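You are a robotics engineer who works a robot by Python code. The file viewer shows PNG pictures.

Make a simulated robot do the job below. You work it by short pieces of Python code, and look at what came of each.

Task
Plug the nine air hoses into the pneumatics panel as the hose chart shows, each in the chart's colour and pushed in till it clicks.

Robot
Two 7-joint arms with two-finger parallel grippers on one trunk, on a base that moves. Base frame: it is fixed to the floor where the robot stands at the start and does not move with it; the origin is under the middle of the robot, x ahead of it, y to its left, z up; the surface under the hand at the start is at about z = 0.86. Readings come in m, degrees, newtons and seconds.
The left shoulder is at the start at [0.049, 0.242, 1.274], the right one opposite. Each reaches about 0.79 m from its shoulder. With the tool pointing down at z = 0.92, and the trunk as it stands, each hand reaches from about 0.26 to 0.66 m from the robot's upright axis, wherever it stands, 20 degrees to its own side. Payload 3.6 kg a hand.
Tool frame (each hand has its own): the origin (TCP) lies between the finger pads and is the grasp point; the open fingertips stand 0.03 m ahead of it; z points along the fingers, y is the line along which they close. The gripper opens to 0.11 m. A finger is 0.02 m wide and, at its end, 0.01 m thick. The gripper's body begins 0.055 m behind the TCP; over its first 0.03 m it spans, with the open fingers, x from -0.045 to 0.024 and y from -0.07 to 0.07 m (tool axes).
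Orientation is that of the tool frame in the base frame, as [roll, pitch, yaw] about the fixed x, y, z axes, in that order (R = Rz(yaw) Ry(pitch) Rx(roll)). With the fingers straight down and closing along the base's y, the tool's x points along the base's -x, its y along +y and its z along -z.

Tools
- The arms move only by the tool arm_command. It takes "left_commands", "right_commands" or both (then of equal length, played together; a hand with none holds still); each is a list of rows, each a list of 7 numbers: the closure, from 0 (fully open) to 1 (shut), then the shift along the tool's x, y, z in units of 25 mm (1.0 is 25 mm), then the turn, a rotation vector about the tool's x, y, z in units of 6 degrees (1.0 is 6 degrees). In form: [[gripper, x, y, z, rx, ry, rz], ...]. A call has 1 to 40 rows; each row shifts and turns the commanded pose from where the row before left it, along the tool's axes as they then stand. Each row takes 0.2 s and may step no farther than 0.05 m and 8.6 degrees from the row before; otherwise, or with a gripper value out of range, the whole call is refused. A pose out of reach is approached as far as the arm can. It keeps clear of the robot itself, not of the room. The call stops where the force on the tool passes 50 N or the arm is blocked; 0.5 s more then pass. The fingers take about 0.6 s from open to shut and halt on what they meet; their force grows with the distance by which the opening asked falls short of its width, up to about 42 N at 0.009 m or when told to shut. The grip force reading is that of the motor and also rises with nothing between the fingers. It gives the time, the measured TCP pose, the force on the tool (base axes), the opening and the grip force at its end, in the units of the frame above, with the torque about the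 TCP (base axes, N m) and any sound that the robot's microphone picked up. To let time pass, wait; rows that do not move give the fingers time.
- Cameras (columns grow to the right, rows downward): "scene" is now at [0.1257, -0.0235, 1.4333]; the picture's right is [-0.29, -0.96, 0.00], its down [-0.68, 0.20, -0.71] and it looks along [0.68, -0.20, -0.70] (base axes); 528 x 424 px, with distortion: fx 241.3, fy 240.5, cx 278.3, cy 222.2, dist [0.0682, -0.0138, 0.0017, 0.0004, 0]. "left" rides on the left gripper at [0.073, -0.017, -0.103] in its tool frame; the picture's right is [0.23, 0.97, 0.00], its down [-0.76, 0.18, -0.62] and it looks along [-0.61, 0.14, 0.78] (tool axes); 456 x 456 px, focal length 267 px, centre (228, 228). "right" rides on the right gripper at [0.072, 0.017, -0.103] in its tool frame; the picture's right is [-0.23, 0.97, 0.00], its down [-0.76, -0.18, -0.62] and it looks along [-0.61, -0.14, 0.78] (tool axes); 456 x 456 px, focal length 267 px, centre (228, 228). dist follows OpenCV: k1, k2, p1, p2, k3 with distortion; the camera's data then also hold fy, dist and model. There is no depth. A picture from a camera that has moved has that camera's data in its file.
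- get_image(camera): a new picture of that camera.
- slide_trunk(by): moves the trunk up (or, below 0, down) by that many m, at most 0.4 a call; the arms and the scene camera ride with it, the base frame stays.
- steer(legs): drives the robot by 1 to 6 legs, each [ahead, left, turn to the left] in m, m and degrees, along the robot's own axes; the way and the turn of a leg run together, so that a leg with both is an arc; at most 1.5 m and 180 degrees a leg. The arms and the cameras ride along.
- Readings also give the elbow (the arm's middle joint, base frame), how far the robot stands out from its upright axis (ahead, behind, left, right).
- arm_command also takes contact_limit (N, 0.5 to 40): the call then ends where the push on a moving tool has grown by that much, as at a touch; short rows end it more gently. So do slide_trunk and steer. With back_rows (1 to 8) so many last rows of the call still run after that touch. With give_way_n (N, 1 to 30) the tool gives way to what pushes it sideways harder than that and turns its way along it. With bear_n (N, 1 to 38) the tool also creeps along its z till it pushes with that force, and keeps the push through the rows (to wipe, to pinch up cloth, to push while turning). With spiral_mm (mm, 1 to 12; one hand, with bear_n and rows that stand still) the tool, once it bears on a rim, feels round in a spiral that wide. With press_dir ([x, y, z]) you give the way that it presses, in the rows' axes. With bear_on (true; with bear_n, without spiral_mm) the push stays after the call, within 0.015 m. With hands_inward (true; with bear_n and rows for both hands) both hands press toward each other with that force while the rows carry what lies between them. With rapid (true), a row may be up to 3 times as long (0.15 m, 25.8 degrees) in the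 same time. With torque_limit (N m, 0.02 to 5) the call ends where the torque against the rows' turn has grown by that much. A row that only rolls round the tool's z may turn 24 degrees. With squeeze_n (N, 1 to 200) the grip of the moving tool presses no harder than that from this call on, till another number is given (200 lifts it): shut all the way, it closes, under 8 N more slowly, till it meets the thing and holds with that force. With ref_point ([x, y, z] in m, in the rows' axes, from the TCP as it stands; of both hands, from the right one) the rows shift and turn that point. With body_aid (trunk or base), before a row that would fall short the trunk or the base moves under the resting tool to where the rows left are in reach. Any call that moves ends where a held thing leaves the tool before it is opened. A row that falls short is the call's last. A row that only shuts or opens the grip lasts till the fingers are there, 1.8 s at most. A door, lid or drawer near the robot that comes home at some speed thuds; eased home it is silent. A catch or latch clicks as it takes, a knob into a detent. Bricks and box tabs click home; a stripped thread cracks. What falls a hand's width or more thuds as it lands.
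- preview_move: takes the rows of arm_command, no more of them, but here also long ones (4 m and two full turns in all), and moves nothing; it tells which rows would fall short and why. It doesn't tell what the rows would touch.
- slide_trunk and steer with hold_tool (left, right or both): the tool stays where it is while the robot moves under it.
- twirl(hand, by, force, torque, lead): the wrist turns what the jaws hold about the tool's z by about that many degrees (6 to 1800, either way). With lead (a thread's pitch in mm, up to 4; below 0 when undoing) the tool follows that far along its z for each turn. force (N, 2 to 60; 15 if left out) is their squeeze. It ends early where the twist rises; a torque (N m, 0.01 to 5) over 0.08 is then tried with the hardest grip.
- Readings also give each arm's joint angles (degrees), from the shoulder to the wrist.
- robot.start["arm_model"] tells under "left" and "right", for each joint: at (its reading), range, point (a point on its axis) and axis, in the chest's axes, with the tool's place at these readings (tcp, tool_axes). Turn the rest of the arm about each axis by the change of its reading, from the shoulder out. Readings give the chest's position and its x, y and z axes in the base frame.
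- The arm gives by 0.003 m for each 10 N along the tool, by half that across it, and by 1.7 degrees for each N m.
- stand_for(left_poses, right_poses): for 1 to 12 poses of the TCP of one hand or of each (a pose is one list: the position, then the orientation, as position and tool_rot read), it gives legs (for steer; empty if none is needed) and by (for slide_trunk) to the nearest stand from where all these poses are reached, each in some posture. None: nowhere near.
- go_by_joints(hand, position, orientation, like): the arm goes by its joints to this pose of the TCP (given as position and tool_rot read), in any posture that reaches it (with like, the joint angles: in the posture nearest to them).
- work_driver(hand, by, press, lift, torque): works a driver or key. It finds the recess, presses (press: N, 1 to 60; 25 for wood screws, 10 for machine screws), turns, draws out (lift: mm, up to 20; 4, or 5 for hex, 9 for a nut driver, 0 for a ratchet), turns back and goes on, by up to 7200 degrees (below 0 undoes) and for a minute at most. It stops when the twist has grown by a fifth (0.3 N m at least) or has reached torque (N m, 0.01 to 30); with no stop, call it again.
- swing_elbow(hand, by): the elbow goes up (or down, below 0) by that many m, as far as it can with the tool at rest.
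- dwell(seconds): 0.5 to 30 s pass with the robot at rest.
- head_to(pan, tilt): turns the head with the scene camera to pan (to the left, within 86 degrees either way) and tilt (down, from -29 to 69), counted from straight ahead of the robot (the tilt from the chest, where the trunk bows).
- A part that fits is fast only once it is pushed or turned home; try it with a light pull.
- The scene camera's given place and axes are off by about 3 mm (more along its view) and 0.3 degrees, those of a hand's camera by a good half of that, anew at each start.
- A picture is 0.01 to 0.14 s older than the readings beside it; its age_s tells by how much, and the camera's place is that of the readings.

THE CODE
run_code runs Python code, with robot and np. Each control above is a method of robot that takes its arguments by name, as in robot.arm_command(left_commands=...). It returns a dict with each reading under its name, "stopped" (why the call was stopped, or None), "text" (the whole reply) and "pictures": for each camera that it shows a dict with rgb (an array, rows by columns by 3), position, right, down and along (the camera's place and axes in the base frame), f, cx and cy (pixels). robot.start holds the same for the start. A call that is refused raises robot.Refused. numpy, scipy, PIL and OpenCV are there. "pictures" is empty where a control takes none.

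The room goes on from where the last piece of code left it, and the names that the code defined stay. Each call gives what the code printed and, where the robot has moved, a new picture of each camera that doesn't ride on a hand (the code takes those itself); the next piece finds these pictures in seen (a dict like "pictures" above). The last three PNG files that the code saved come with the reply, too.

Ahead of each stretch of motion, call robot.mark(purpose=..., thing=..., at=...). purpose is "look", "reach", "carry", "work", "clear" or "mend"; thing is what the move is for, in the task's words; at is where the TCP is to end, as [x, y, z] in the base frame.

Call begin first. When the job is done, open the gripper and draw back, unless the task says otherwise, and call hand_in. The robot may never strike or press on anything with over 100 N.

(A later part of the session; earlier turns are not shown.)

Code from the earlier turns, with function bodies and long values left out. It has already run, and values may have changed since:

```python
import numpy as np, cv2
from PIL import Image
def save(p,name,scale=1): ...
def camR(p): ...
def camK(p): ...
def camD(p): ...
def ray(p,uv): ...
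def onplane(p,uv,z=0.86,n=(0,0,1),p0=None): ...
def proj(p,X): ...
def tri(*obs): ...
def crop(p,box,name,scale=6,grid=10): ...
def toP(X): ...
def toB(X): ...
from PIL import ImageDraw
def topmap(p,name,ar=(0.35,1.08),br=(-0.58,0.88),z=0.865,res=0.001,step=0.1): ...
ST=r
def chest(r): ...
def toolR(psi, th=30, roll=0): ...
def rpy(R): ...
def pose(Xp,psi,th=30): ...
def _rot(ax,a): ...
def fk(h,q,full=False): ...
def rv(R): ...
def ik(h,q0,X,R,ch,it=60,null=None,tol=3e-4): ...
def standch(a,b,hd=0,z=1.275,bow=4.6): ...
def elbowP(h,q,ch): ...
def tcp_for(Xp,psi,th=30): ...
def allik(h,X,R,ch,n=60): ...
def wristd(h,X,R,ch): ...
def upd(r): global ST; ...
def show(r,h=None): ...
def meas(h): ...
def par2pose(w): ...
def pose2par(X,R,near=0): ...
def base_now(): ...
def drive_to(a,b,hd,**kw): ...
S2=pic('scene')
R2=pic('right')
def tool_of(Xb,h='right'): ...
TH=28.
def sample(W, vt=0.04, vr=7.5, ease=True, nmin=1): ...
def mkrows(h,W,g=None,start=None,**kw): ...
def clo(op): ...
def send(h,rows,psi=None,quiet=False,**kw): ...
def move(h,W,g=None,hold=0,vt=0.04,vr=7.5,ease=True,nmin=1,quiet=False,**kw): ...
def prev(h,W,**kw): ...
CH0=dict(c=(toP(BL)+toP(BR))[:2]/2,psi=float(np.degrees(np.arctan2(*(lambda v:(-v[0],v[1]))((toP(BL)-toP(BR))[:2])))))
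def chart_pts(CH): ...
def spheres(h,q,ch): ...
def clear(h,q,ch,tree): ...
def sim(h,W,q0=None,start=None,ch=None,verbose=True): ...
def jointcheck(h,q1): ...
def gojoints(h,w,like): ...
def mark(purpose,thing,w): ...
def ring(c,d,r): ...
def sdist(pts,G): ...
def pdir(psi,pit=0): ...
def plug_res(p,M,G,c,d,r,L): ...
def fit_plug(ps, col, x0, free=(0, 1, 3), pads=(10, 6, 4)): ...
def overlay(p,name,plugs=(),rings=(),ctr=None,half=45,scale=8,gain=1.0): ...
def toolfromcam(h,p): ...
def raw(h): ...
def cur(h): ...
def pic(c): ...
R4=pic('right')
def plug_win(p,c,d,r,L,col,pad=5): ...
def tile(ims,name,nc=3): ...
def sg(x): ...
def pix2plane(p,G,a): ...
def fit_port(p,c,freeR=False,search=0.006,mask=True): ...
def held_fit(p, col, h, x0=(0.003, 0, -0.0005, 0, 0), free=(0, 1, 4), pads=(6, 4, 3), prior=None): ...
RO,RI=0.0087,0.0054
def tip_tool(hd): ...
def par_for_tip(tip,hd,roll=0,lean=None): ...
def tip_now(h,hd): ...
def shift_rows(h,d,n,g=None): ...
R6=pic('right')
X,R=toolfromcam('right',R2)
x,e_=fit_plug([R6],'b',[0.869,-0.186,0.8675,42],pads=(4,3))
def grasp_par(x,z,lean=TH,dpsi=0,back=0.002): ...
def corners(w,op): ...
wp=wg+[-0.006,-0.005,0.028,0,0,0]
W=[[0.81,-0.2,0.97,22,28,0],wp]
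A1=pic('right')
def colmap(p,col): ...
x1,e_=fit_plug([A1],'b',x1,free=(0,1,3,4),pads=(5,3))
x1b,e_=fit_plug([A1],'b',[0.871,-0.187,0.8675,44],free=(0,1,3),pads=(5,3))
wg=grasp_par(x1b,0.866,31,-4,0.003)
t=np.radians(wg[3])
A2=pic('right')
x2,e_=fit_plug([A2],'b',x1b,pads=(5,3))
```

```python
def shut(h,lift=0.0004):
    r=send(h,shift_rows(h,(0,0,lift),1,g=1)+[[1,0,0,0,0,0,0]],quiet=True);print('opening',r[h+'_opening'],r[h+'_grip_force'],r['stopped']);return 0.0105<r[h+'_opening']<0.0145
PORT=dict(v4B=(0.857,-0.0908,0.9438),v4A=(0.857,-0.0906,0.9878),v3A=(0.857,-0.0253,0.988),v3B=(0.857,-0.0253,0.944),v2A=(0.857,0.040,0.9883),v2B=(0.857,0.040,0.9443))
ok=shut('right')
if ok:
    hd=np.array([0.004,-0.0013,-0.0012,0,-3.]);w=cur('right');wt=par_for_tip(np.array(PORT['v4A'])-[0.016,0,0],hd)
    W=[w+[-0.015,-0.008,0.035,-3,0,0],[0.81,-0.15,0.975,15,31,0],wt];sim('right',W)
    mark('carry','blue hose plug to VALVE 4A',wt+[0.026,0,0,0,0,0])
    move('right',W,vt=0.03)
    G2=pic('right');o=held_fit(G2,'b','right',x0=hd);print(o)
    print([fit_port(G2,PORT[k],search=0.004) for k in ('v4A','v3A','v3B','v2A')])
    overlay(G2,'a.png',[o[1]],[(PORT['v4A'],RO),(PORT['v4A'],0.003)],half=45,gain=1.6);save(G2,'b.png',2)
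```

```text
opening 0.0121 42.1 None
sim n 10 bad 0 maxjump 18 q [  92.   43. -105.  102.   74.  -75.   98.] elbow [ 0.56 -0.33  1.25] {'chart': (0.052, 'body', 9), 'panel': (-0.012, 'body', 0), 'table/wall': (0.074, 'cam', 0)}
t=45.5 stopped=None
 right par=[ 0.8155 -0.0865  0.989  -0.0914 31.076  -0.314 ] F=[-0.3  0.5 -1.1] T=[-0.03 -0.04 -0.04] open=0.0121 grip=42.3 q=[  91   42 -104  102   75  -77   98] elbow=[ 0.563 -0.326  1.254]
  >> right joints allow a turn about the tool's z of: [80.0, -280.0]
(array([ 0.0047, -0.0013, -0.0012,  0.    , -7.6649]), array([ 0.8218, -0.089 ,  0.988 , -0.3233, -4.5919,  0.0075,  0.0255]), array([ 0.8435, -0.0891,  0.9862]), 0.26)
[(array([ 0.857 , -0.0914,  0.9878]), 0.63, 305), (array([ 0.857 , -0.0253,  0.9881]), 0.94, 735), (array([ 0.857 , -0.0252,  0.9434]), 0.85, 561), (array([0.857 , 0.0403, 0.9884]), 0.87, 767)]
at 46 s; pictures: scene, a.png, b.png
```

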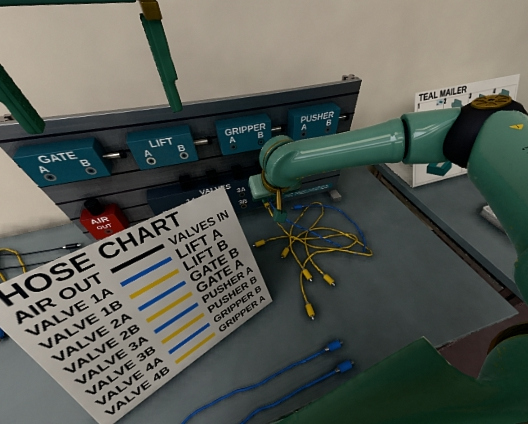

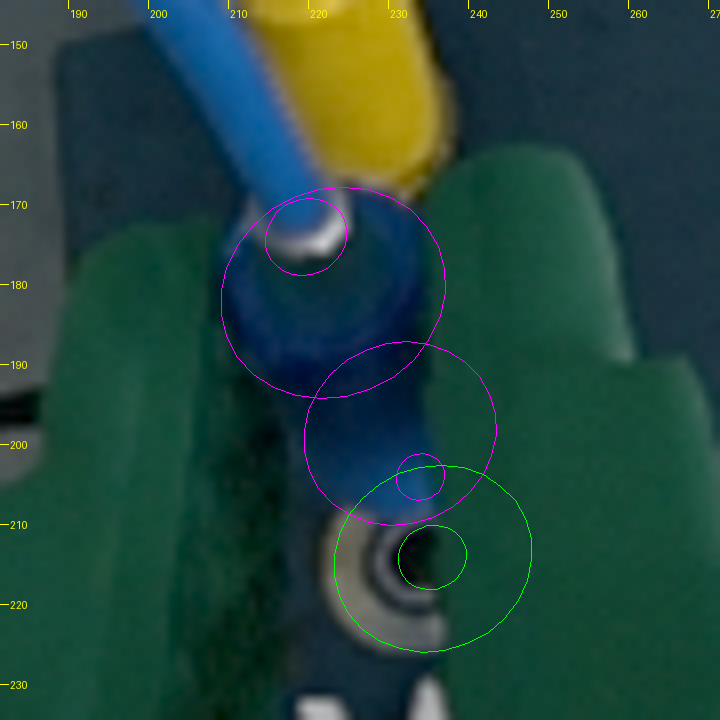

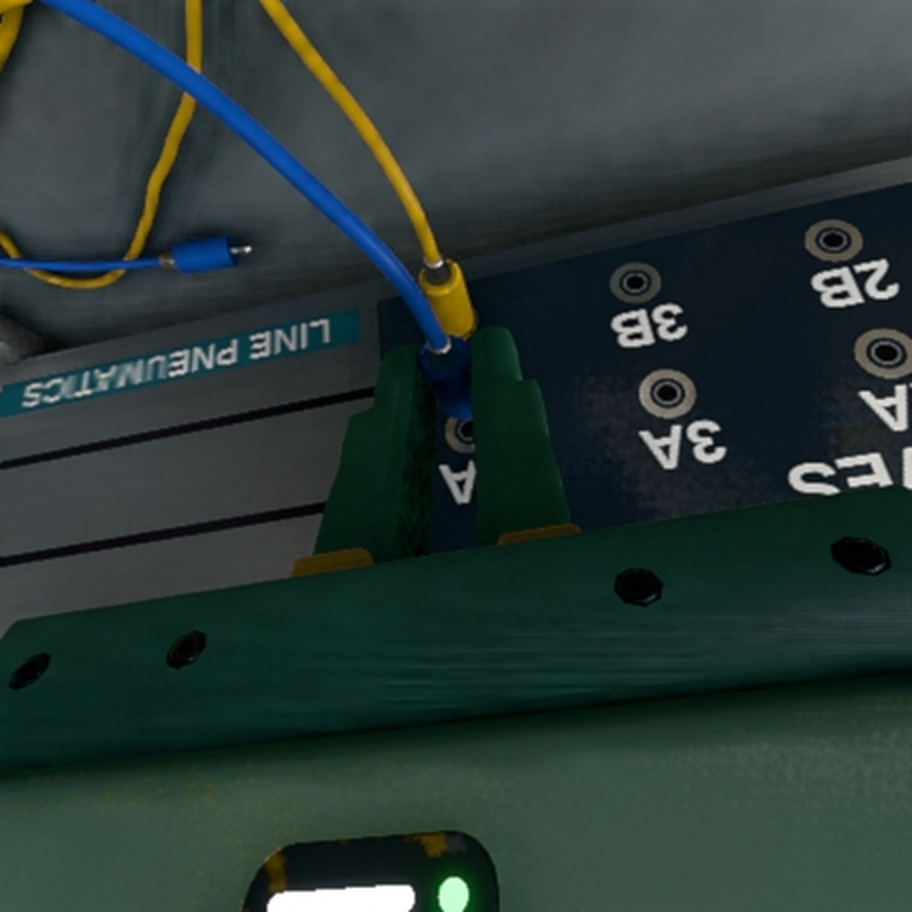

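```python
USED={'v4B'}
def port_est(p,name,verbose=True):
    rs=[];ws=[];txt=[]
    for k,c in PORT.items():
        if k in USED or np.linalg.norm(np.array(c)-PORT[name])>0.085: continue
        uv=proj(p,toB(c))
        if not(5<uv[0]<452 and 5<uv[1]<275): continue
        o=fit_port(p,c,search=0.003)
        if o is None: continue
        d=o[0]-c;txt.append('%s %s %.2f %d'%(k,(d[1:]*1000).round(1),o[1],o[2]))
        if o[1]>0.55 and o[2]>150 and np.abs(d).max()<0.004: rs.append(d);ws.append(o[2]*o[1]**2)
    d=np.average(rs,axis=0,weights=ws) if rs else np.zeros(3)
    if verbose: print('  rings:',' | '.join(txt),'->',(d*1000).round(1))
    return np.array(PORT[name])+d
SEAT=0.0105
def line_up(h,name,hd,gap=0.005,roll=0):
    p=pic(h);c=port_est(p,name);w=par_for_tip(c-[gap,0,0],hd,roll)
    move(h,[w],vt=0.008,vr=3,quiet=True)
    p=pic(h);c=port_est(p,name);err=c-tip_now(h,hd);print('  offset mm',(err*1000).round(1));return p,c,err
def enter(h,c,err,hd):
    w=cur(h);w1=w+[0.001,err[1],err[2],0,0,0];w2=w+[err[0]+0.003,err[1],err[2],0,0,0]
    r=move(h,[w1,w2],vt=0.0025,ease=False,contact_limit=5,quiet=True)
    dep=tip_now(h,hd)[0]-c[0];print('  entered mm %.1f'%(dep*1000),'F',toP(r[h+'_contact_force']).round(1),bool(r['stopped']),r.get('heard'));return r,dep
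def home(h,c,hd):
    dep=tip_now(h,hd)[0]-c[0];d=SEAT+0.004-dep
    r=send(h,shift_rows(h,(d,0,0),int(np.ceil(d/0.003))),contact_limit=25,quiet=True);F=toP(r[h+'_contact_force']);dep=tip_now(h,hd)[0]-c[0]
    print('  home mm %.1f'%(dep*1000),'F',F.round(1),'heard',r.get('heard'));return r,F,dep
def tug(h,c,hd,F):
    back=max(0,-F[0])*0.00042+0.0022;d0=tip_now(h,hd)[0]
    r=send(h,shift_rows(h,(-back,0,0),2)+shift_rows(h,(0,0,0),2),quiet=True);F=toP(r[h+'_contact_force'])
    print('  tug F',F.round(1),'moved mm %.1f'%((tip_now(h,hd)[0]-d0)*1000),'heard',r.get('heard'));return r,F,tip_now(h,hd)[0]-d0
def plug_in(h,name,hd,thing,roll=0):
    mark('work',thing,par_for_tip(np.array(PORT[name])+[SEAT,0,0],hd,roll))
    p,c,err=line_up(h,name,hd,roll=roll);r,dep=enter(h,c,err,hd)
    if r['stopped'] and dep<0.002: print('  ON THE RIM');return False,c
    r,F,dep=home(h,c,hd)
    if 'snap' not in str(r.get('heard')) and 'click' not in str(r.get('heard')): print('  NO CLICK');return False,c
    r,F,mv=tug(h,c,hd,F);ok=F[0]>2 and mv>-0.002
    if ok: USED.add(name)
    return ok,c
hd=np.array([0.0045,-0.0013,-0.0013,0,-5.5])
ok,c=plug_in('right','v4A',hd,'blue hose plug into VALVE 4A');print(ok)
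G=pic('right');overlay(G,'a.png',ctr=(228,195),half=45,scale=6,gain=1.6)
```

```text
rings: v4A [-0.8 -0. ] 0.65 305 | v3A [-0.   0.1] 0.94 735 | v3B [ 0.1 -0.6] 0.85 562 -> [ 0.  -0.1 -0.2]
  rings: v4A [-3.1  1.2] 0.46 420 | v3A [ 0.9 -1.1] 0.91 811 | v3B [ 1. -2.] 0.95 628 -> [ 0.   0.9 -1.6]
  offset mm [5.3 0.5 0.6]
  entered mm 2.7 F [-1.2 -1.2 -1.1] False None
  home mm 10.9 F [-9.1 -0.9  0.6] heard snap
  tug F [ 5.  -1.   0.1] moved mm 0.0 heard None
True
at 51 s; pictures: scene, a.png
```

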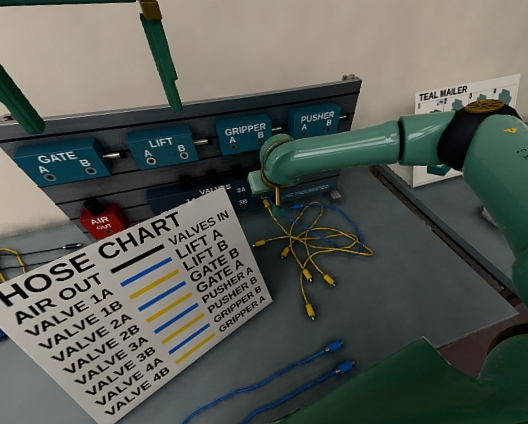

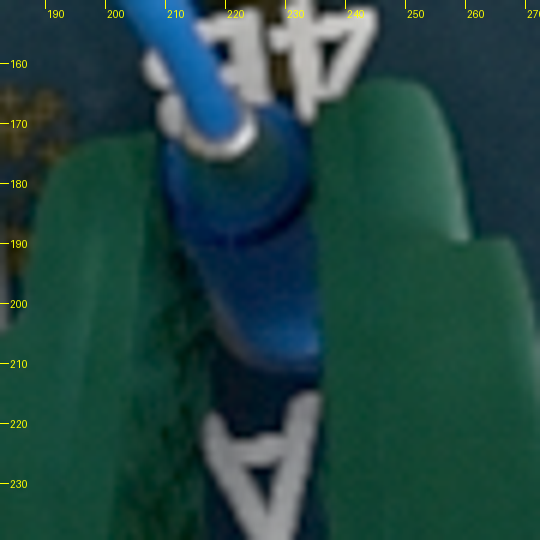

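```python
def release(h,thing,W,op=0.03):
    mark('clear',thing,W[-1])
    send(h,shift_rows(h,(0.0018,0,0),1)+[[clo(op),0,0,0,0,0,0]],quiet=True)
    w=cur(h);R=par2pose(w)[1];up=-toP(R[:,2])
    return move(h,[w+np.r_[up*0.032,0,0,0]]+list(W))
release('right','blue hose plug in VALVE 4A',[[0.72,-0.17,1.08,20,20,0]])
for uv in [(72,282),(130,274),(19,267.5),(197,241)]: print(toP(onplane(R4,uv,0.864)))
CH0['psi']=18.7;CH=dict(CH0)
def chart_grip(CH,depth=0.031,lift=0,side=0):
    t=np.radians(CH['psi']);n=np.array([np.cos(t),np.sin(t),0]);u=np.array([-np.sin(t),np.cos(t),0]);s=0.5*n+[0,0,0.866]
    return np.r_[np.r_[CH['c'],0.8605]+s*(0.30-depth)+0.001*(0.866*n-[0,0,0.5])+u*side+[0,0,lift],CH['psi']-90,0,-30]
print(chart_grip(CH,0))
CH1=dict(c=np.array([0.475,0.37]),psi=0.)
wpre=chart_grip(CH,-0.04)
sim('left',[wpre,chart_grip(CH)]);prev('left',[wpre,chart_grip(CH),chart_grip(CH1,lift=0.02)])
sim('left',[wpre,chart_grip(CH),chart_grip(CH1,lift=0.02)])
```

```text
t=53.2 stopped=None
 right par=[ 0.7225 -0.1696  1.0805 20.0551 20.2581 -0.363 ] F=[-0.3 -1.  -1. ] T=[ 0.01  0.03 -0.03] open=0.0301 grip=0.0 q=[ 104   67 -100  119  105  -85   64] elbow=[ 0.473 -0.42   1.292]
  >> right joints allow a turn about the tool's z of: [110.0, -240.0]
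[0.7499 0.1065 0.864 ]
[0.6758 0.0845 0.864 ]
[0.7776 0.0366 0.864 ]
[ 0.598  -0.0195  0.864 ]
[  0.6812   0.1998   1.1198 -71.3      0.     -30.    ]
sim n 19 bad 16 maxjump 15 q [ 114.   39. -108.  110. -103.   75. -170.] elbow [0.49 0.52 1.35] {'chart': (0.044, 'body', 18), 'panel': (0.136, 'body', 16), 'table/wall': (0.3, 'body', 18)}
preview 20 rows: left hand would fall short: row 4, 5, 6, 7, 8, 9, 10, 11, 12 (row 4: joint 7 at its end (1 is at the shoulder); short by 0.013 m and 7.0 degrees; another posture of the arm reaches the last pose; with body_aid the robot looks for a place from which the rows are in reach)
sim n 25 bad 22 maxjump 40 q [ 141.   37. -145.  141. -117.   57. -170.] elbow [0.44 0.51 1.44] {'chart': (0.018, 'body', 17), 'panel': (0.143, 'body', 15), 'table/wall': (0.247, 'body', 24)}
at 53 s; pictures: scene
```

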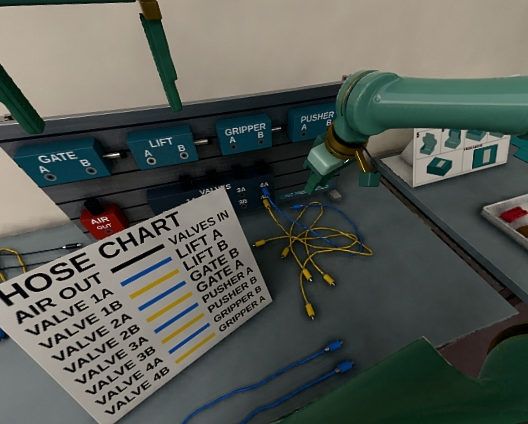

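```python
def chart_grip(CH,depth=0.031,lift=0,side=0,flip=False):
    t=np.radians(CH['psi']);n=np.array([np.cos(t),np.sin(t),0]);u=np.array([-np.sin(t),np.cos(t),0]);s=0.5*n+[0,0,0.866]
    return np.r_[np.r_[CH['c'],0.8605]+s*(0.30-depth)+0.001*(0.866*n-[0,0,0.5])+u*side+[0,0,lift],CH['psi']+(90 if flip else -90),0,30 if flip else -30]
ch=chest(ST);print(ST['left_joint angles'])
for fl in (False,True):
    wpre=chart_grip(CH,-0.04,flip=fl);print('flip',fl)
    for q in allik('left',*par2pose(wpre),ch,60):
        if elbowP('left',q,ch)[2]>1.22:
            print(q.round(0),elbowP('left',q,ch).round(2));sim('left',[chart_grip(CH,flip=fl),chart_grip(CH1,lift=0.02,flip=fl)],q0=q,start=wpre)
```

```text
[137.2, 9.7, -99.7, 78.1, -89.6, 120.1, -153.4]
flip False
[ 125.    2. -145.   56. -154. -116.  -11.] [0.54 0.34 1.41]
sim n 10 bad 8 maxjump 22 q [ 126.   23. -145.   75. -162. -129.  -25.] elbow [0.51 0.45 1.4 ] {'chart': (0.038, 'body', 3), 'panel': (0.056, 'body', 0), 'table/wall': (0.207, 'fore', 0)}
[ 102.   14.  -90.   56. -115.  144.   96.] [0.56 0.39 1.31]
sim n 10 bad 0 maxjump 8 q [ 104.   44.  -99.   90. -119.  142.   78.] elbow [0.48 0.54 1.31] {'chart': (0.032, 'body', 3), 'panel': (0.056, 'body', 0), 'table/wall': (0.207, 'fore', 0)}
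[ 113.   11. -114.   56.  -85.  127.  100.] [0.55 0.38 1.36]
sim n 10 bad 0 maxjump 8 q [ 120.   39. -123.   90.  -94.  122.   84.] elbow [0.48 0.52 1.37] {'chart': (0.032, 'body', 3), 'panel': (0.056, 'body', 0), 'table/wall': (0.207, 'fore', 0)}
flip True
[ 125.    2. -145.   56. -154. -116.  169.] [0.54 0.34 1.41]
sim n 10 bad 8 maxjump 22 q [ 126.   23. -145.   75. -162. -129.  155.] elbow [0.51 0.45 1.4 ] {'chart': (0.038, 'body', 3), 'panel': (0.051, 'cam', 0), 'table/wall': (0.207, 'fore', 0)}
[ 100.   14.  -85.   57. -123.  148.  -86.] [0.56 0.39 1.3 ]
sim n 10 bad 0 maxjump 8 q [ 101.   44.  -94.   90. -124.  147. -104.] elbow [0.48 0.54 1.3 ] {'chart': (0.032, 'body', 3), 'panel': (0.051, 'cam', 0), 'table/wall': (0.207, 'fore', 0)}
[ 109.   13. -105.   56.  -95.  132.  -81.] [0.55 0.39 1.34]
sim n 10 bad 0 maxjump 8 q [ 114.   41. -114.   90. -103.  129.  -97.] elbow [0.48 0.53 1.35] {'chart': (0.032, 'body', 3), 'panel': (0.051, 'cam', 0), 'table/wall': (0.207, 'fore', 0)}
[ 121.    6. -134.   57.  -63.  119.  -84.] [0.54 0.36 1.39]
sim n 10 bad 0 maxjump 8 q [ 131.   30. -143.   90.  -74.  107.  -97.] elbow [0.48 0.48 1.42] {'chart': (0.032, 'body', 3), 'panel': (0.051, 'cam', 0), 'table/wall': (0.207, 'fore', 0)}
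at 53 s; pictures: none, as the robot has not moved
```

```python
L3=pic('left');wpre=chart_grip(CH,-0.035,flip=True);W=[[0.68,0.18,1.24,60,0,16],wpre]
q,bad,_=sim('left',W+[chart_grip(CH,flip=True)]);t=prev('left',W)
if bad==0 and 'every row' in t:
    mark('reach','hose chart (in the way of the valves)',chart_grip(CH,flip=True))
    move('left',W,g=clo(0.045))
    L4=pic('left');im=Image.fromarray(L4['rgb']).resize((912,912),Image.BICUBIC);D=ImageDraw.Draw(im)
    for sd in np.linspace(-0.18,0.18,13):
        u,v=proj(L4,toB(chart_grip(CH,0,side=sd)[:3]))*2+0.5;D.ellipse([u-3,v-3,u+3,v+3],outline=(255,0,255))
    im.save('a.png')
```

```text
sim n 22 bad 0 maxjump 7 q [ 107.   17. -110.   72.  -84.  113.  -65.] elbow [0.55 0.41 1.33] {'chart': (0.037, 'body', 21), 'panel': (0.051, 'cam', 19), 'table/wall': (0.203, 'fore', 18)}
preview 16 rows: every row is in reach
t=57.2 stopped=None
 left par=[  0.6982   0.2039   1.151  108.5072  -0.1894  29.9985] F=[-0.1  0.9  0.1] T=[ 0.   -0.01  0.01] open=0.0449 grip=0.0 q=[ 113   12 -113   58  -85  126  -79] elbow=[0.551 0.387 1.358]
  >> left joints allow a turn about the tool's z of: [90.0, -250.0]
at 57 s; pictures: scene, a.png
```

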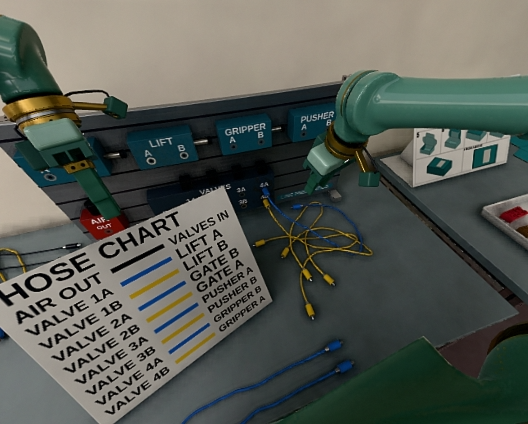

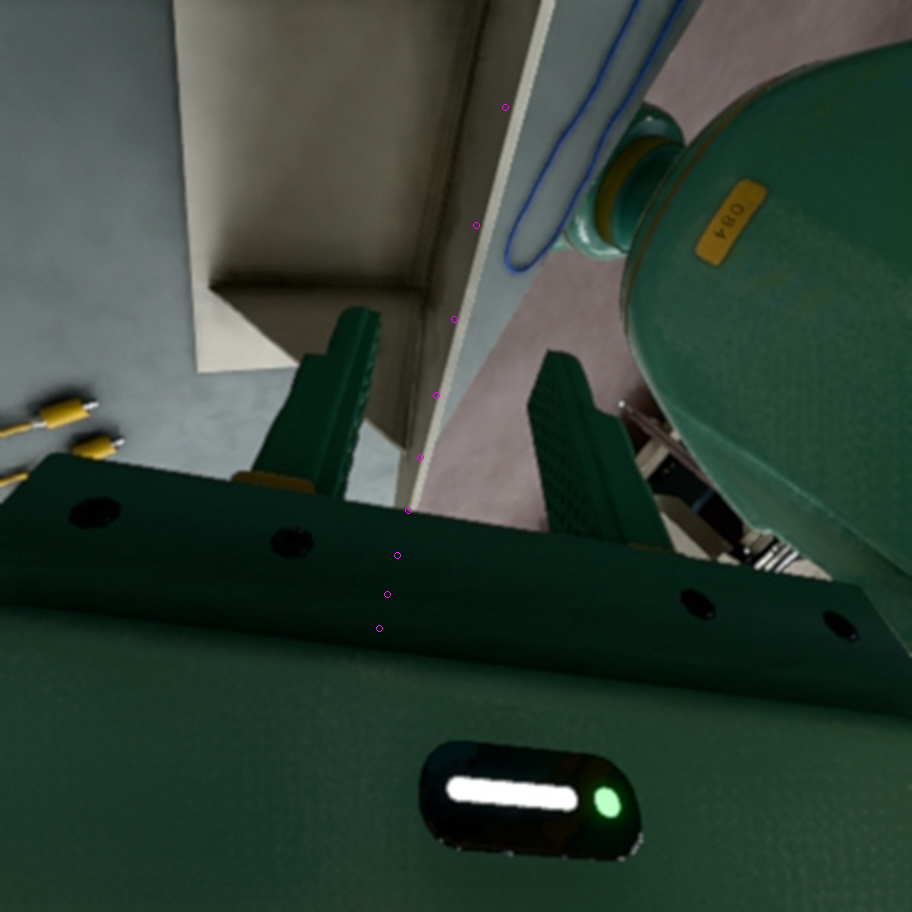

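```python
t=np.radians(CH['psi']);s_=np.array([0.5*np.cos(t),0.5*np.sin(t),0.866]);top=chart_grip(CH,0,flip=True)[:3];nn=np.array([0.866*np.cos(t),0.866*np.sin(t),-0.5])
offs=[(toP(onplane(L4,uv,n=toB(s_),p0=toB(top)))-top)@nn for uv in [(273.5,0),(242,116),(221.5,197.5)]];print(offs)
CH0['c']=CH0['c']+np.mean(offs)/0.866*np.array([np.cos(t),np.sin(t)]);CH=dict(CH0)
wg=chart_grip(CH,flip=True)
r=move('left',[wg],g=clo(0.03),vt=0.02)
if abs(np.linalg.norm(r['left_contact_force']))<3:
    r=send('left',[[1,0,0,0,0,0,0]]*2)
    WCH=cur('left').copy();print(WCH)
    mark('carry','hose chart, aside',chart_grip(CH1,flip=True))
    r=send('left',shift_rows('left',(0,0,0.015),3)+shift_rows('left',(0,0,0),2),contact_limit=14)
```

```text
[np.float64(-0.0037287911390556537), np.float64(-0.002663490472624119), np.float64(-0.0026650033478463394)]
t=58.7 stopped=None
 left par=[  0.6623   0.1952   1.0931 109.0023   0.1948  30.0547] F=[0.3 1.1 0.1] T=[-0.01  0.01  0.02] open=0.0297 grip=0.0 q=[ 107   18 -109   73  -84  112  -63] elbow=[0.552 0.418 1.328]
  >> left joints allow a turn about the tool's z of: [110.0, -240.0]
t=59.4 stopped=None
 left par=[  0.6624   0.1952   1.0932 108.6136  -0.3825  30.0545] F=[ 0.5 -0.1  0.9] T=[-0.15 -0.05 -0.05] open=0.0025 grip=41.6 q=[ 107   18 -109   73  -84  112  -63] elbow=[0.55  0.422 1.328]
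  >> left joints allow a turn about the tool's z of: [110.0, -240.0]
[  0.6624   0.1952   1.0932 108.6136  -0.3825  30.0545]
t=60.6 stopped=None
 left par=[  0.6628   0.194    1.1088 109.0014   0.1944  29.8547] F=[ 0.5 -0.8 -2.7] T=[ 0.07 -0.15  0.  ] open=0.0025 grip=41.9 q=[ 109   18 -109   73  -84  114  -63] elbow=[0.549 0.419 1.336]
  >> left joints allow a turn about the tool's z of: [100.0, -250.0]
at 61 s; pictures: scene
```

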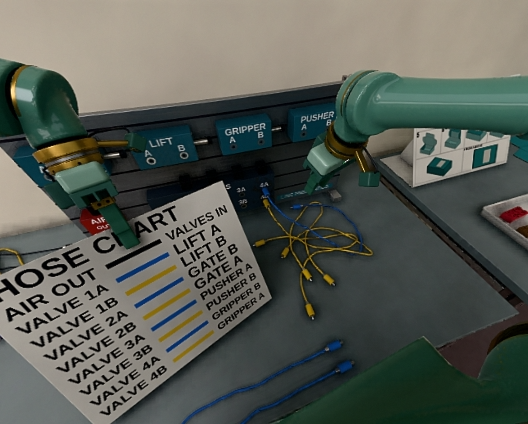

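```python
S_ref=S2
def chart_to(h,CHn,via=(),lift=0.022):
    global CH
    w1=chart_grip(CHn,flip=True);w1[2]=WCH[2];CH=dict(c=np.array([-5.,0]),psi=0)
    W=list(via)+[w1+[0,0,lift,0,0,0],w1+[0,0,0.006,0,0,0]];q,bad,_=sim(h,W)
    assert bad==0
    move(h,W,vt=0.03,vr=5,quiet=True);r=send(h,shift_rows(h,(0,0,-0.012),4),contact_limit=3.5);CH=dict(CHn);return r
r=chart_to('left',CH1)
L5=pic('left');save(L5,'a.png',1.5)
```

```text
sim n 8 bad 0 maxjump 5 q [ 118.   39. -122.   90.  -94.  120.  -94.] elbow [0.48 0.52 1.36] {'chart': (5.03, 'upper', 0), 'panel': (0.08, 'cam', 0), 'table/wall': (0.242, 'fore', 0)}
t=63.8 stopped=stopped in row 3 (left hand): the force on the tool changed by as much as was asked; the commanded pose now lies on the row's line, as far along as the tool got
 left par=[ 0.6098  0.37    1.0939 89.9559 -0.498  30.0541] F=[ 0.6 -0.1 -1.6] T=[-0.12 -0.1   0.06] open=0.0025 grip=41.9 q=[ 117   40 -122   90  -95  120  -94] elbow=[0.485 0.524 1.354]
  >> left joints allow a turn about the tool's z of: [70.0, -270.0]
  >> stopped in row 3 (left hand): the force on the tool changed by as much as was asked; the commanded pose now lies on the row's line, as far along as the tool got
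at 64 s; pictures: scene, a.png
```

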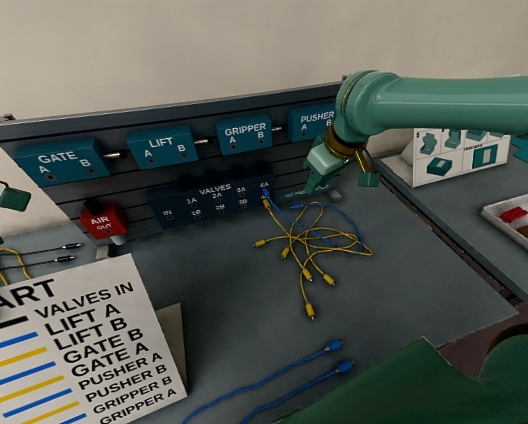

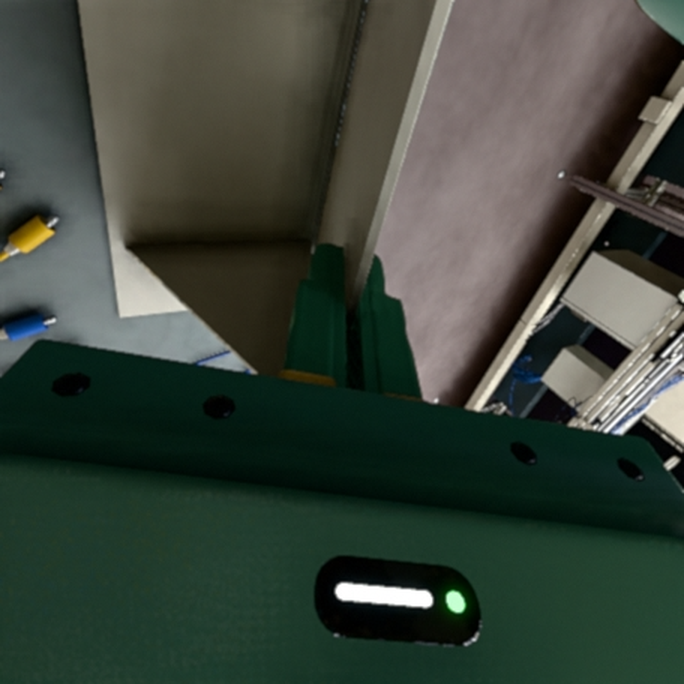

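```python
mark('clear','hose chart',cur('left'))
send('left',shift_rows('left',(0,0,-0.0006),1)+[[clo(0.035),0,0,0,0,0,0]])
R7=pic('right');S6=pic('scene')
topmap(R7,'a.png',ar=(0.66,0.95),br=(-0.40,0.02),z=0.8675,res=0.0004,step=0.05)
crop(S6,(30,100,350,260),'b.png',4)
for nm,uv in dict(gateA=(50.2,177),gateB=(91,170.6),liftA=(151,160.8),liftB=(183.6,155.2),gripA=(233,146.7),gripB=(260.3,141.8),pushA=(302.7,134),pushB=(327,129.7),v3A=(241.3,194.3),v4A=(263.8,189),v3B=(242.8,205.8),v4B=(264.3,200.4),air=(108.2,231)).items():
    print(nm,pix2plane(S2,np.array([uv]),0.857)[0])
```

```text
t=64.8 stopped=None
 left par=[ 0.6106  0.3692  1.0907 90.1884  0.0925 30.0037] F=[0.2 0.5 0.4] T=[-0.02 -0.    0.  ] open=0.0350 grip=0.0 q=[ 117   40 -122   91  -95  120  -93] elbow=[0.485 0.524 1.354]
  >> left joints allow a turn about the tool's z of: [70.0, -270.0]
gateA [0.857  0.3278 1.132 ]
gateB [0.857  0.2624 1.1314]
liftA [0.857  0.1544 1.131 ]
liftB [0.857  0.089  1.1311]
gripA [ 0.857  -0.0197  1.1306]
gripB [ 0.857  -0.0849  1.1303]
pushA [ 0.857  -0.1938  1.1297]
pushB [ 0.857  -0.2603  1.1286]
v3A [ 0.857  -0.0217  0.9853]
v4A [ 0.857  -0.0866  0.9856]
v3B [ 0.857  -0.021   0.9414]
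v4B [ 0.857  -0.0861  0.9421]
air [0.857  0.3107 0.9651]
at 65 s; pictures: scene, a.png, b.png
```

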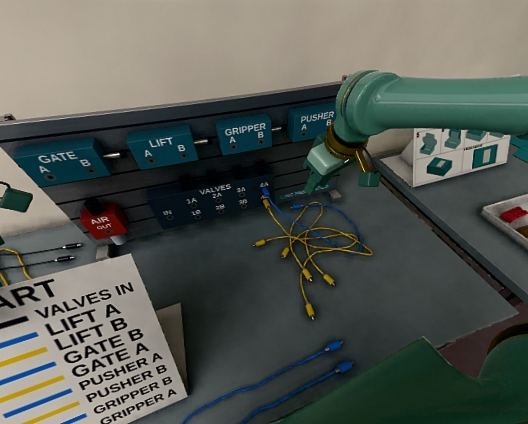

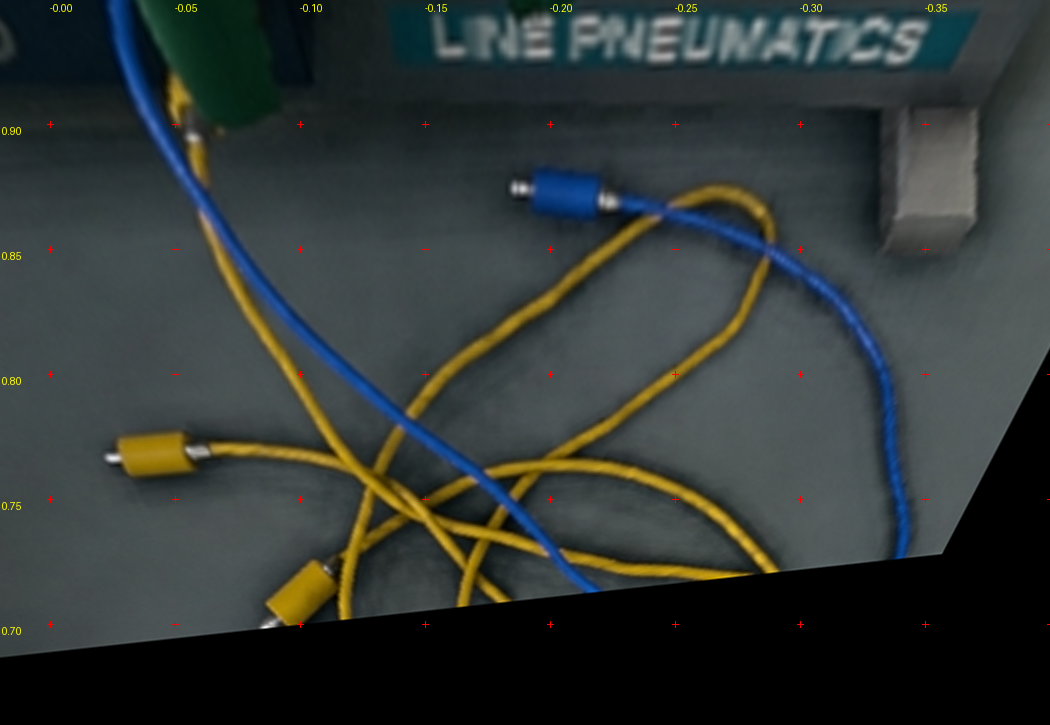

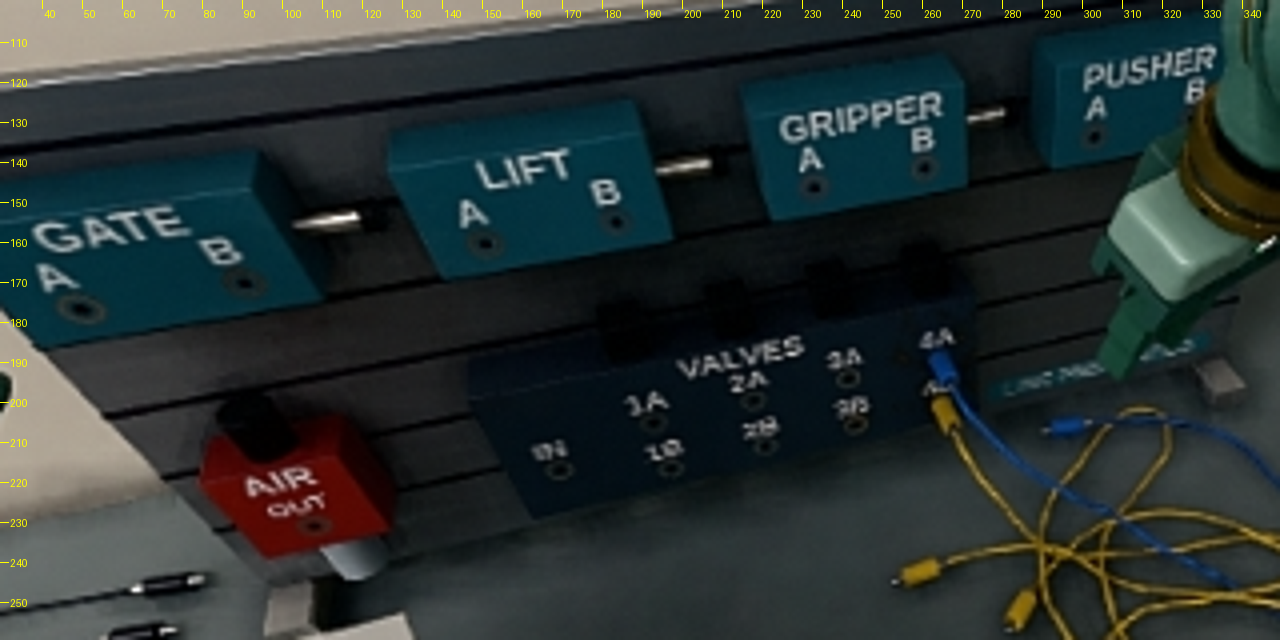

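```python
def zlow(lean): t=np.radians(lean);return 0.004*np.cos(t)+0.01*abs(np.sin(t))
wg=np.array([0.795,-0.336,0.8606+zlow(14),12,14,0]);wp=wg+[0,0,0.03,0,0,0]
W=[[0.77,-0.31,0.97,14,15,0],wp];q,bad,_=sim('right',W+[wg,[0.675,-0.335,0.88,12,14,0]]);assert bad==0
mark('mend','blue hose, to draw its plug away from the panel',wg)
move('right',W,quiet=True)
A1=pic('right');print(A1['par']);topmap(A1,'a.png',ar=(0.74,0.9),br=(-0.42,-0.18),z=0.8625,res=0.0004,step=0.02)
```

```text
sim n 15 bad 0 maxjump 9 q [  80.   80. -108.  104.   86.  -54.   39.] elbow [ 0.4  -0.45  1.24] {'chart': (0.331, 'body', 0), 'panel': (0.057, 'body', 9), 'table/wall': (0.073, 'body', 10)}
[ 0.7939 -0.3359  0.8966 11.9865 13.8044 -0.0456]
at 67 s; pictures: scene, a.png
```

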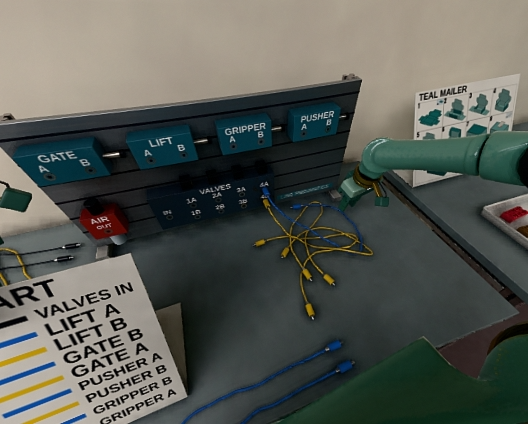

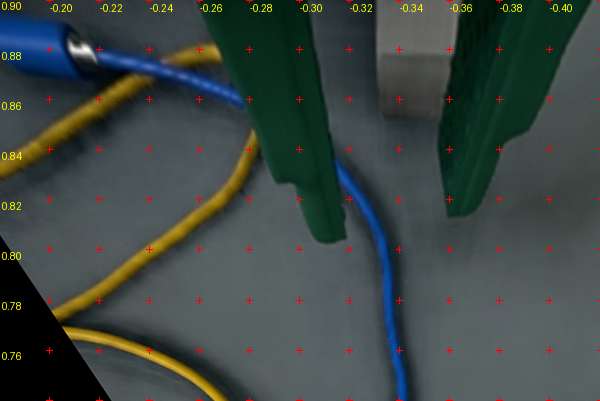

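```python
def touch_down(h,wg):
    move(h,[wg+[0,0,0.006,0,0,0]],vt=0.014,quiet=True)
    r=send(h,shift_rows(h,(0,0,-0.0105),4),contact_limit=3,quiet=True) if False else upd(robot.arm_command(**{h+'_commands':shift_rows(h,(0,0,-0.0105),4)},contact_limit=3))
    w=raw(h);print('  touch',bool(r['stopped']),'table z %.4f'%(w[2]-zlow(w[4])));return r
wg[:2]=(0.792,-0.3345);wg[3]=8
touch_down('right',wg)
r=send('right',shift_rows('right',(0,0,0.0003),1,g=clo(0.001))+[[clo(0.001),0,0,0,0,0,0]]*2)
w=cur('right');move('right',[w+[-0.02,0,0.008,0,0,0],[0.675,-0.335,0.876,8,14,0]],vt=0.022)
A2=pic('right');save(A2,'a.png',1.5);S7=pic('scene');topmap(S7,'b.png',ar=(0.48,0.92),br=(-0.5,0.05),z=0.865,res=0.0006,step=0.05)
```

```text
touch True table z 0.8598
t=70.1 stopped=None
 right par=[ 0.7916 -0.3322  0.8657  8.1354 14.5044  0.1484] F=[-0.4  0.3  0.3] T=[0.02 0.01 0.  ] open=0.0025 grip=42.0 q=[  79   60 -104   74  101  -55   29] elbow=[ 0.493 -0.402  1.217]
  >> right joints allow a turn about the tool's z of: [140.0, -200.0]
t=71.9 stopped=None
 right par=[ 0.6741 -0.3357  0.8781  7.9337 13.5044  0.1488] F=[-1.4  0.2  0.4] T=[-0.01  0.01  0.  ] open=0.0025 grip=41.9 q=[  78   80 -106  104   85  -56   44] elbow=[ 0.405 -0.454  1.238]
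  >> right joints allow a turn about the tool's z of: [120.0, -210.0]
at 72 s; pictures: scene, a.png, b.png
```

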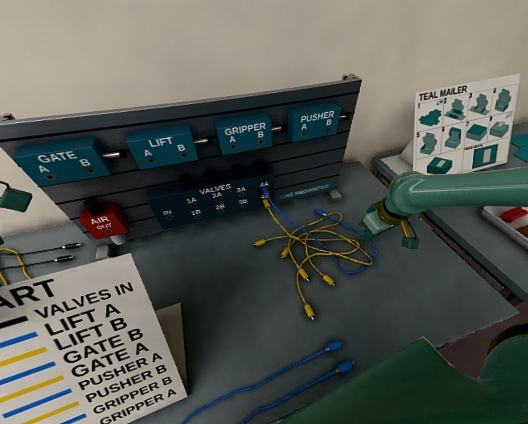

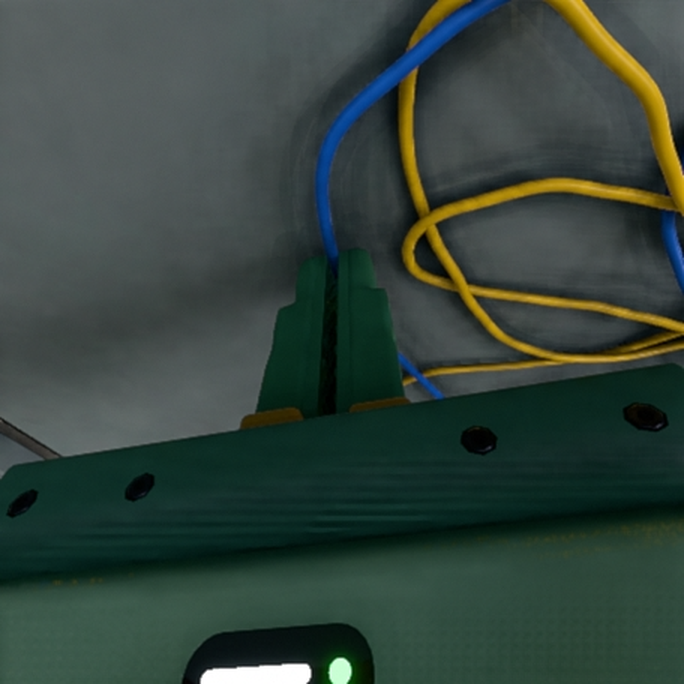

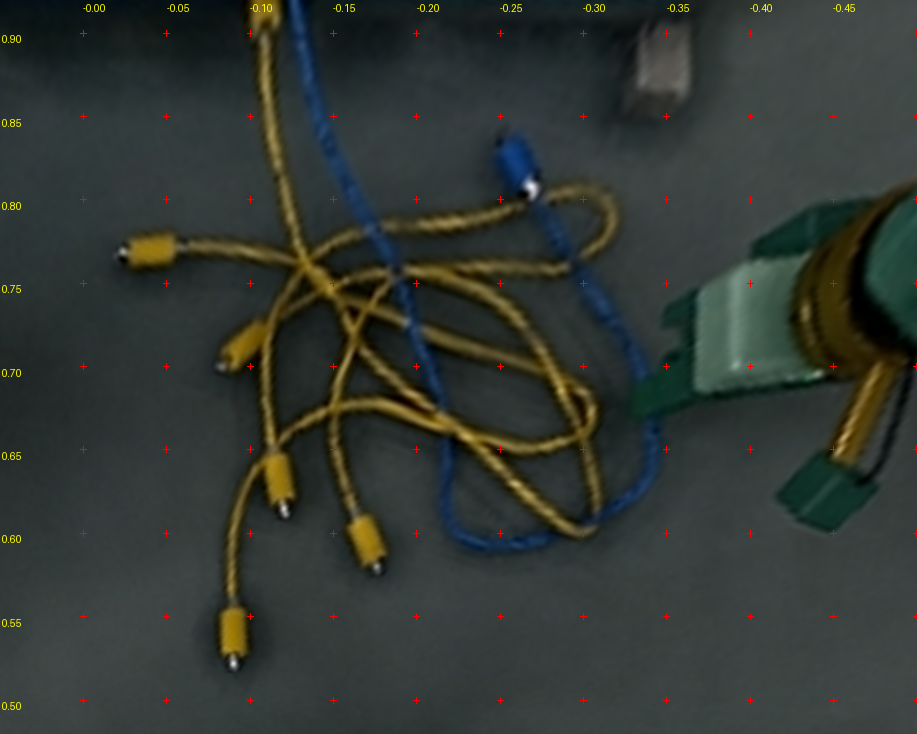

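```python
PORT.update(gripB=(0.857,-0.0892,1.1328),gripA=(0.857,-0.024,1.1330),pushA=(0.857,-0.199,1.1322),pushB=(0.857,-0.2645,1.132),liftB=(0.857,0.0858,1.1333),liftA=(0.857,0.151,1.1333),gateB=(0.857,0.260,1.1335),gateA=(0.857,0.325,1.1335),v1B=(0.857,0.1052,0.9444),v1A=(0.857,0.1052,0.9884))
for nm,uv in dict(vIN=(169.4,216.5),v1A=(192.7,205),v1B=(197,216.3),v2A=(217.8,199.2),v2B=(220.6,210.6),air=(107.8,230.5)).items(): print(nm,pix2plane(S6,np.array([uv]),0.857)[0])
def hover(h,x,col,thing,via=(),lean=TH,dpsi=0,op=0.032,up=0.032,run=True,g=None):
    wg=grasp_par(x,0.8606+zlow(lean),lean,dpsi);W=list(via)+[wg+[0,0,up,0,0,0]]
    q,bad,wo=sim(h,W+[wg]);assert bad==0 and wo['chart'][0]>0.015
    if not run: return
    mark('reach',thing,wg);r=move(h,W,g=clo(op) if g is None else g,quiet=True);return look_plug(h,x,col)
def look_plug(h,x,col,name='a.png'):
    p=pic(h);x1,e_=fit_plug([p],col,list(x[:2])+[0.8675,x[3]],pads=(14,9,5,3));print('plug',x1[:4],'fit %.2f'%e_,'hand',p['par'].round(3),np.round(ST[h+'_joint angles']))
    overlay(p,name,[x1],half=90,scale=4,gain=1.5);return x1
send('right',[[clo(0.03),0,0,0,0,0,0]],quiet=True)
w=cur('right')
x=hover('right',[0.822,-0.259,0.8675,25],'b','blue hose, other plug',via=[w+[0.01,0.003,0.04,0,2,0]])
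```

```text
vIN [0.857  0.1713 0.965 ]
v1A [0.857  0.1076 0.9857]
v1B [0.857  0.1073 0.9426]
v2A [0.857  0.0425 0.986 ]
v2B [0.857  0.0428 0.9426]
air [0.857  0.3105 0.9659]
sim n 9 bad 0 maxjump 8 q [  75.   59. -101.   80.   91.  -38.   15.] elbow [ 0.49 -0.4   1.2 ] {'chart': (0.428, 'body', 8), 'panel': (0.042, 'body', 8), 'table/wall': (0.065, 'body', 8)}
plug [ 0.8517 -0.2491  0.8675 71.1285] fit 0.14 hand [ 0.821 -0.259  0.898 24.751 27.985 -0.288] [  79.   61. -101.   83.   92.  -42.   18.]
at 74 s; pictures: scene, a.png
```

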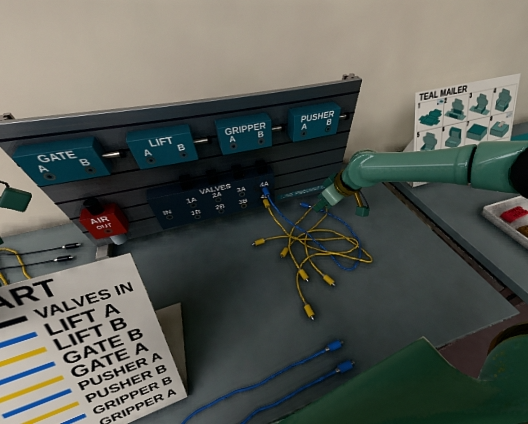

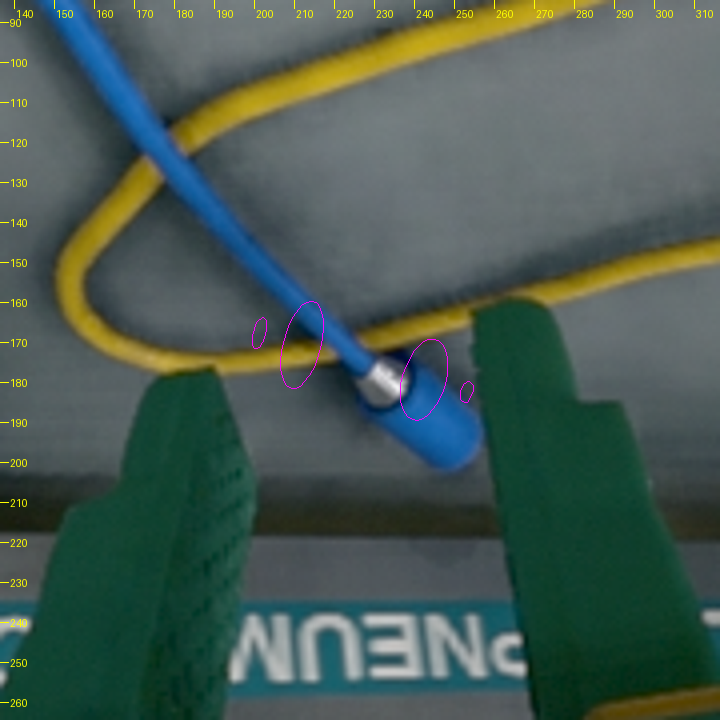

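```python
def coarse_plug(p,col,x0,rad=0.05,dpsi=50):
    # search on a top-down map at the plug's height
    res=0.001;A=np.arange(x0[0]-rad-0.03,x0[0]+rad+0.03,res);B=np.arange(x0[1]-rad-0.03,x0[1]+rad+0.03,res);BB,AA=np.meshgrid(B,A)
    uv=proj(p,toB(np.stack([AA,BB,np.full_like(AA,0.8675)],-1).reshape(-1,3))).astype(np.float32)
    M=cv2.remap(colmap(p,col).astype(np.float32),uv[:,0].reshape(AA.shape),uv[:,1].reshape(AA.shape),cv2.INTER_LINEAR)
    yy,xx=np.mgrid[-20:21,-20:21]*res;best=None
    for ps in np.arange(x0[3]-dpsi,x0[3]+dpsi+1,10):
        t=np.radians(ps);al=yy*np.cos(t)+xx*np.sin(t);la=-yy*np.sin(t)+xx*np.cos(t)
        K=((abs(al)<0.014)&(abs(la)<0.0075)).astype(np.float32);K/=K.sum();K2=((abs(al)<0.014)&(abs(la)>0.0105)&(abs(la)<0.014)).astype(np.float32);K-=0.5*K2/K2.sum()
        Sx=cv2.filter2D(M,-1,K)-2.0*np.hypot(AA-x0[0],BB-x0[1]);i=np.unravel_index(Sx.argmax(),Sx.shape)
        if best is None or Sx[i]>best[0]: best=(Sx[i],[AA[i],BB[i],0.8675,ps])
    return best[1]
def look_plug(h,x,col,name='a.png',p=None,rad=0.04):
    p=p or pic(h);x0=coarse_plug(p,col,x,rad);best=None
    for dp in (-15,0,15):
        o=fit_plug([p],col,x0[:3]+[x0[3]+dp],pads=(7,5,3))
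        if best is None or o[1]<best[1]: best=o
    x1,e_=best;print('plug',x1[:4],'fit %.2f'%e_,'hand',p['par'].round(3),np.round(ST[h+'_joint angles']))
    overlay(p,name,[x1],half=90,scale=4,gain=1.5);return x1
x=look_plug('right',[0.85,-0.24,0.8675,40],'b')
for dp in (0,-6,-10): print(corners(grasp_par(x,0.869,30,dp),0.028)[:,0].max())
```

```text
plug [ 0.8669 -0.2338  0.8675 46.1367] fit 0.13 hand [ 0.821 -0.259  0.898 24.751 27.985 -0.288] [  79.   61. -101.   83.   92.  -42.   18.]
0.8916656287651996
0.890442646021992
0.8894747515561884
at 74 s; pictures: a.png
```

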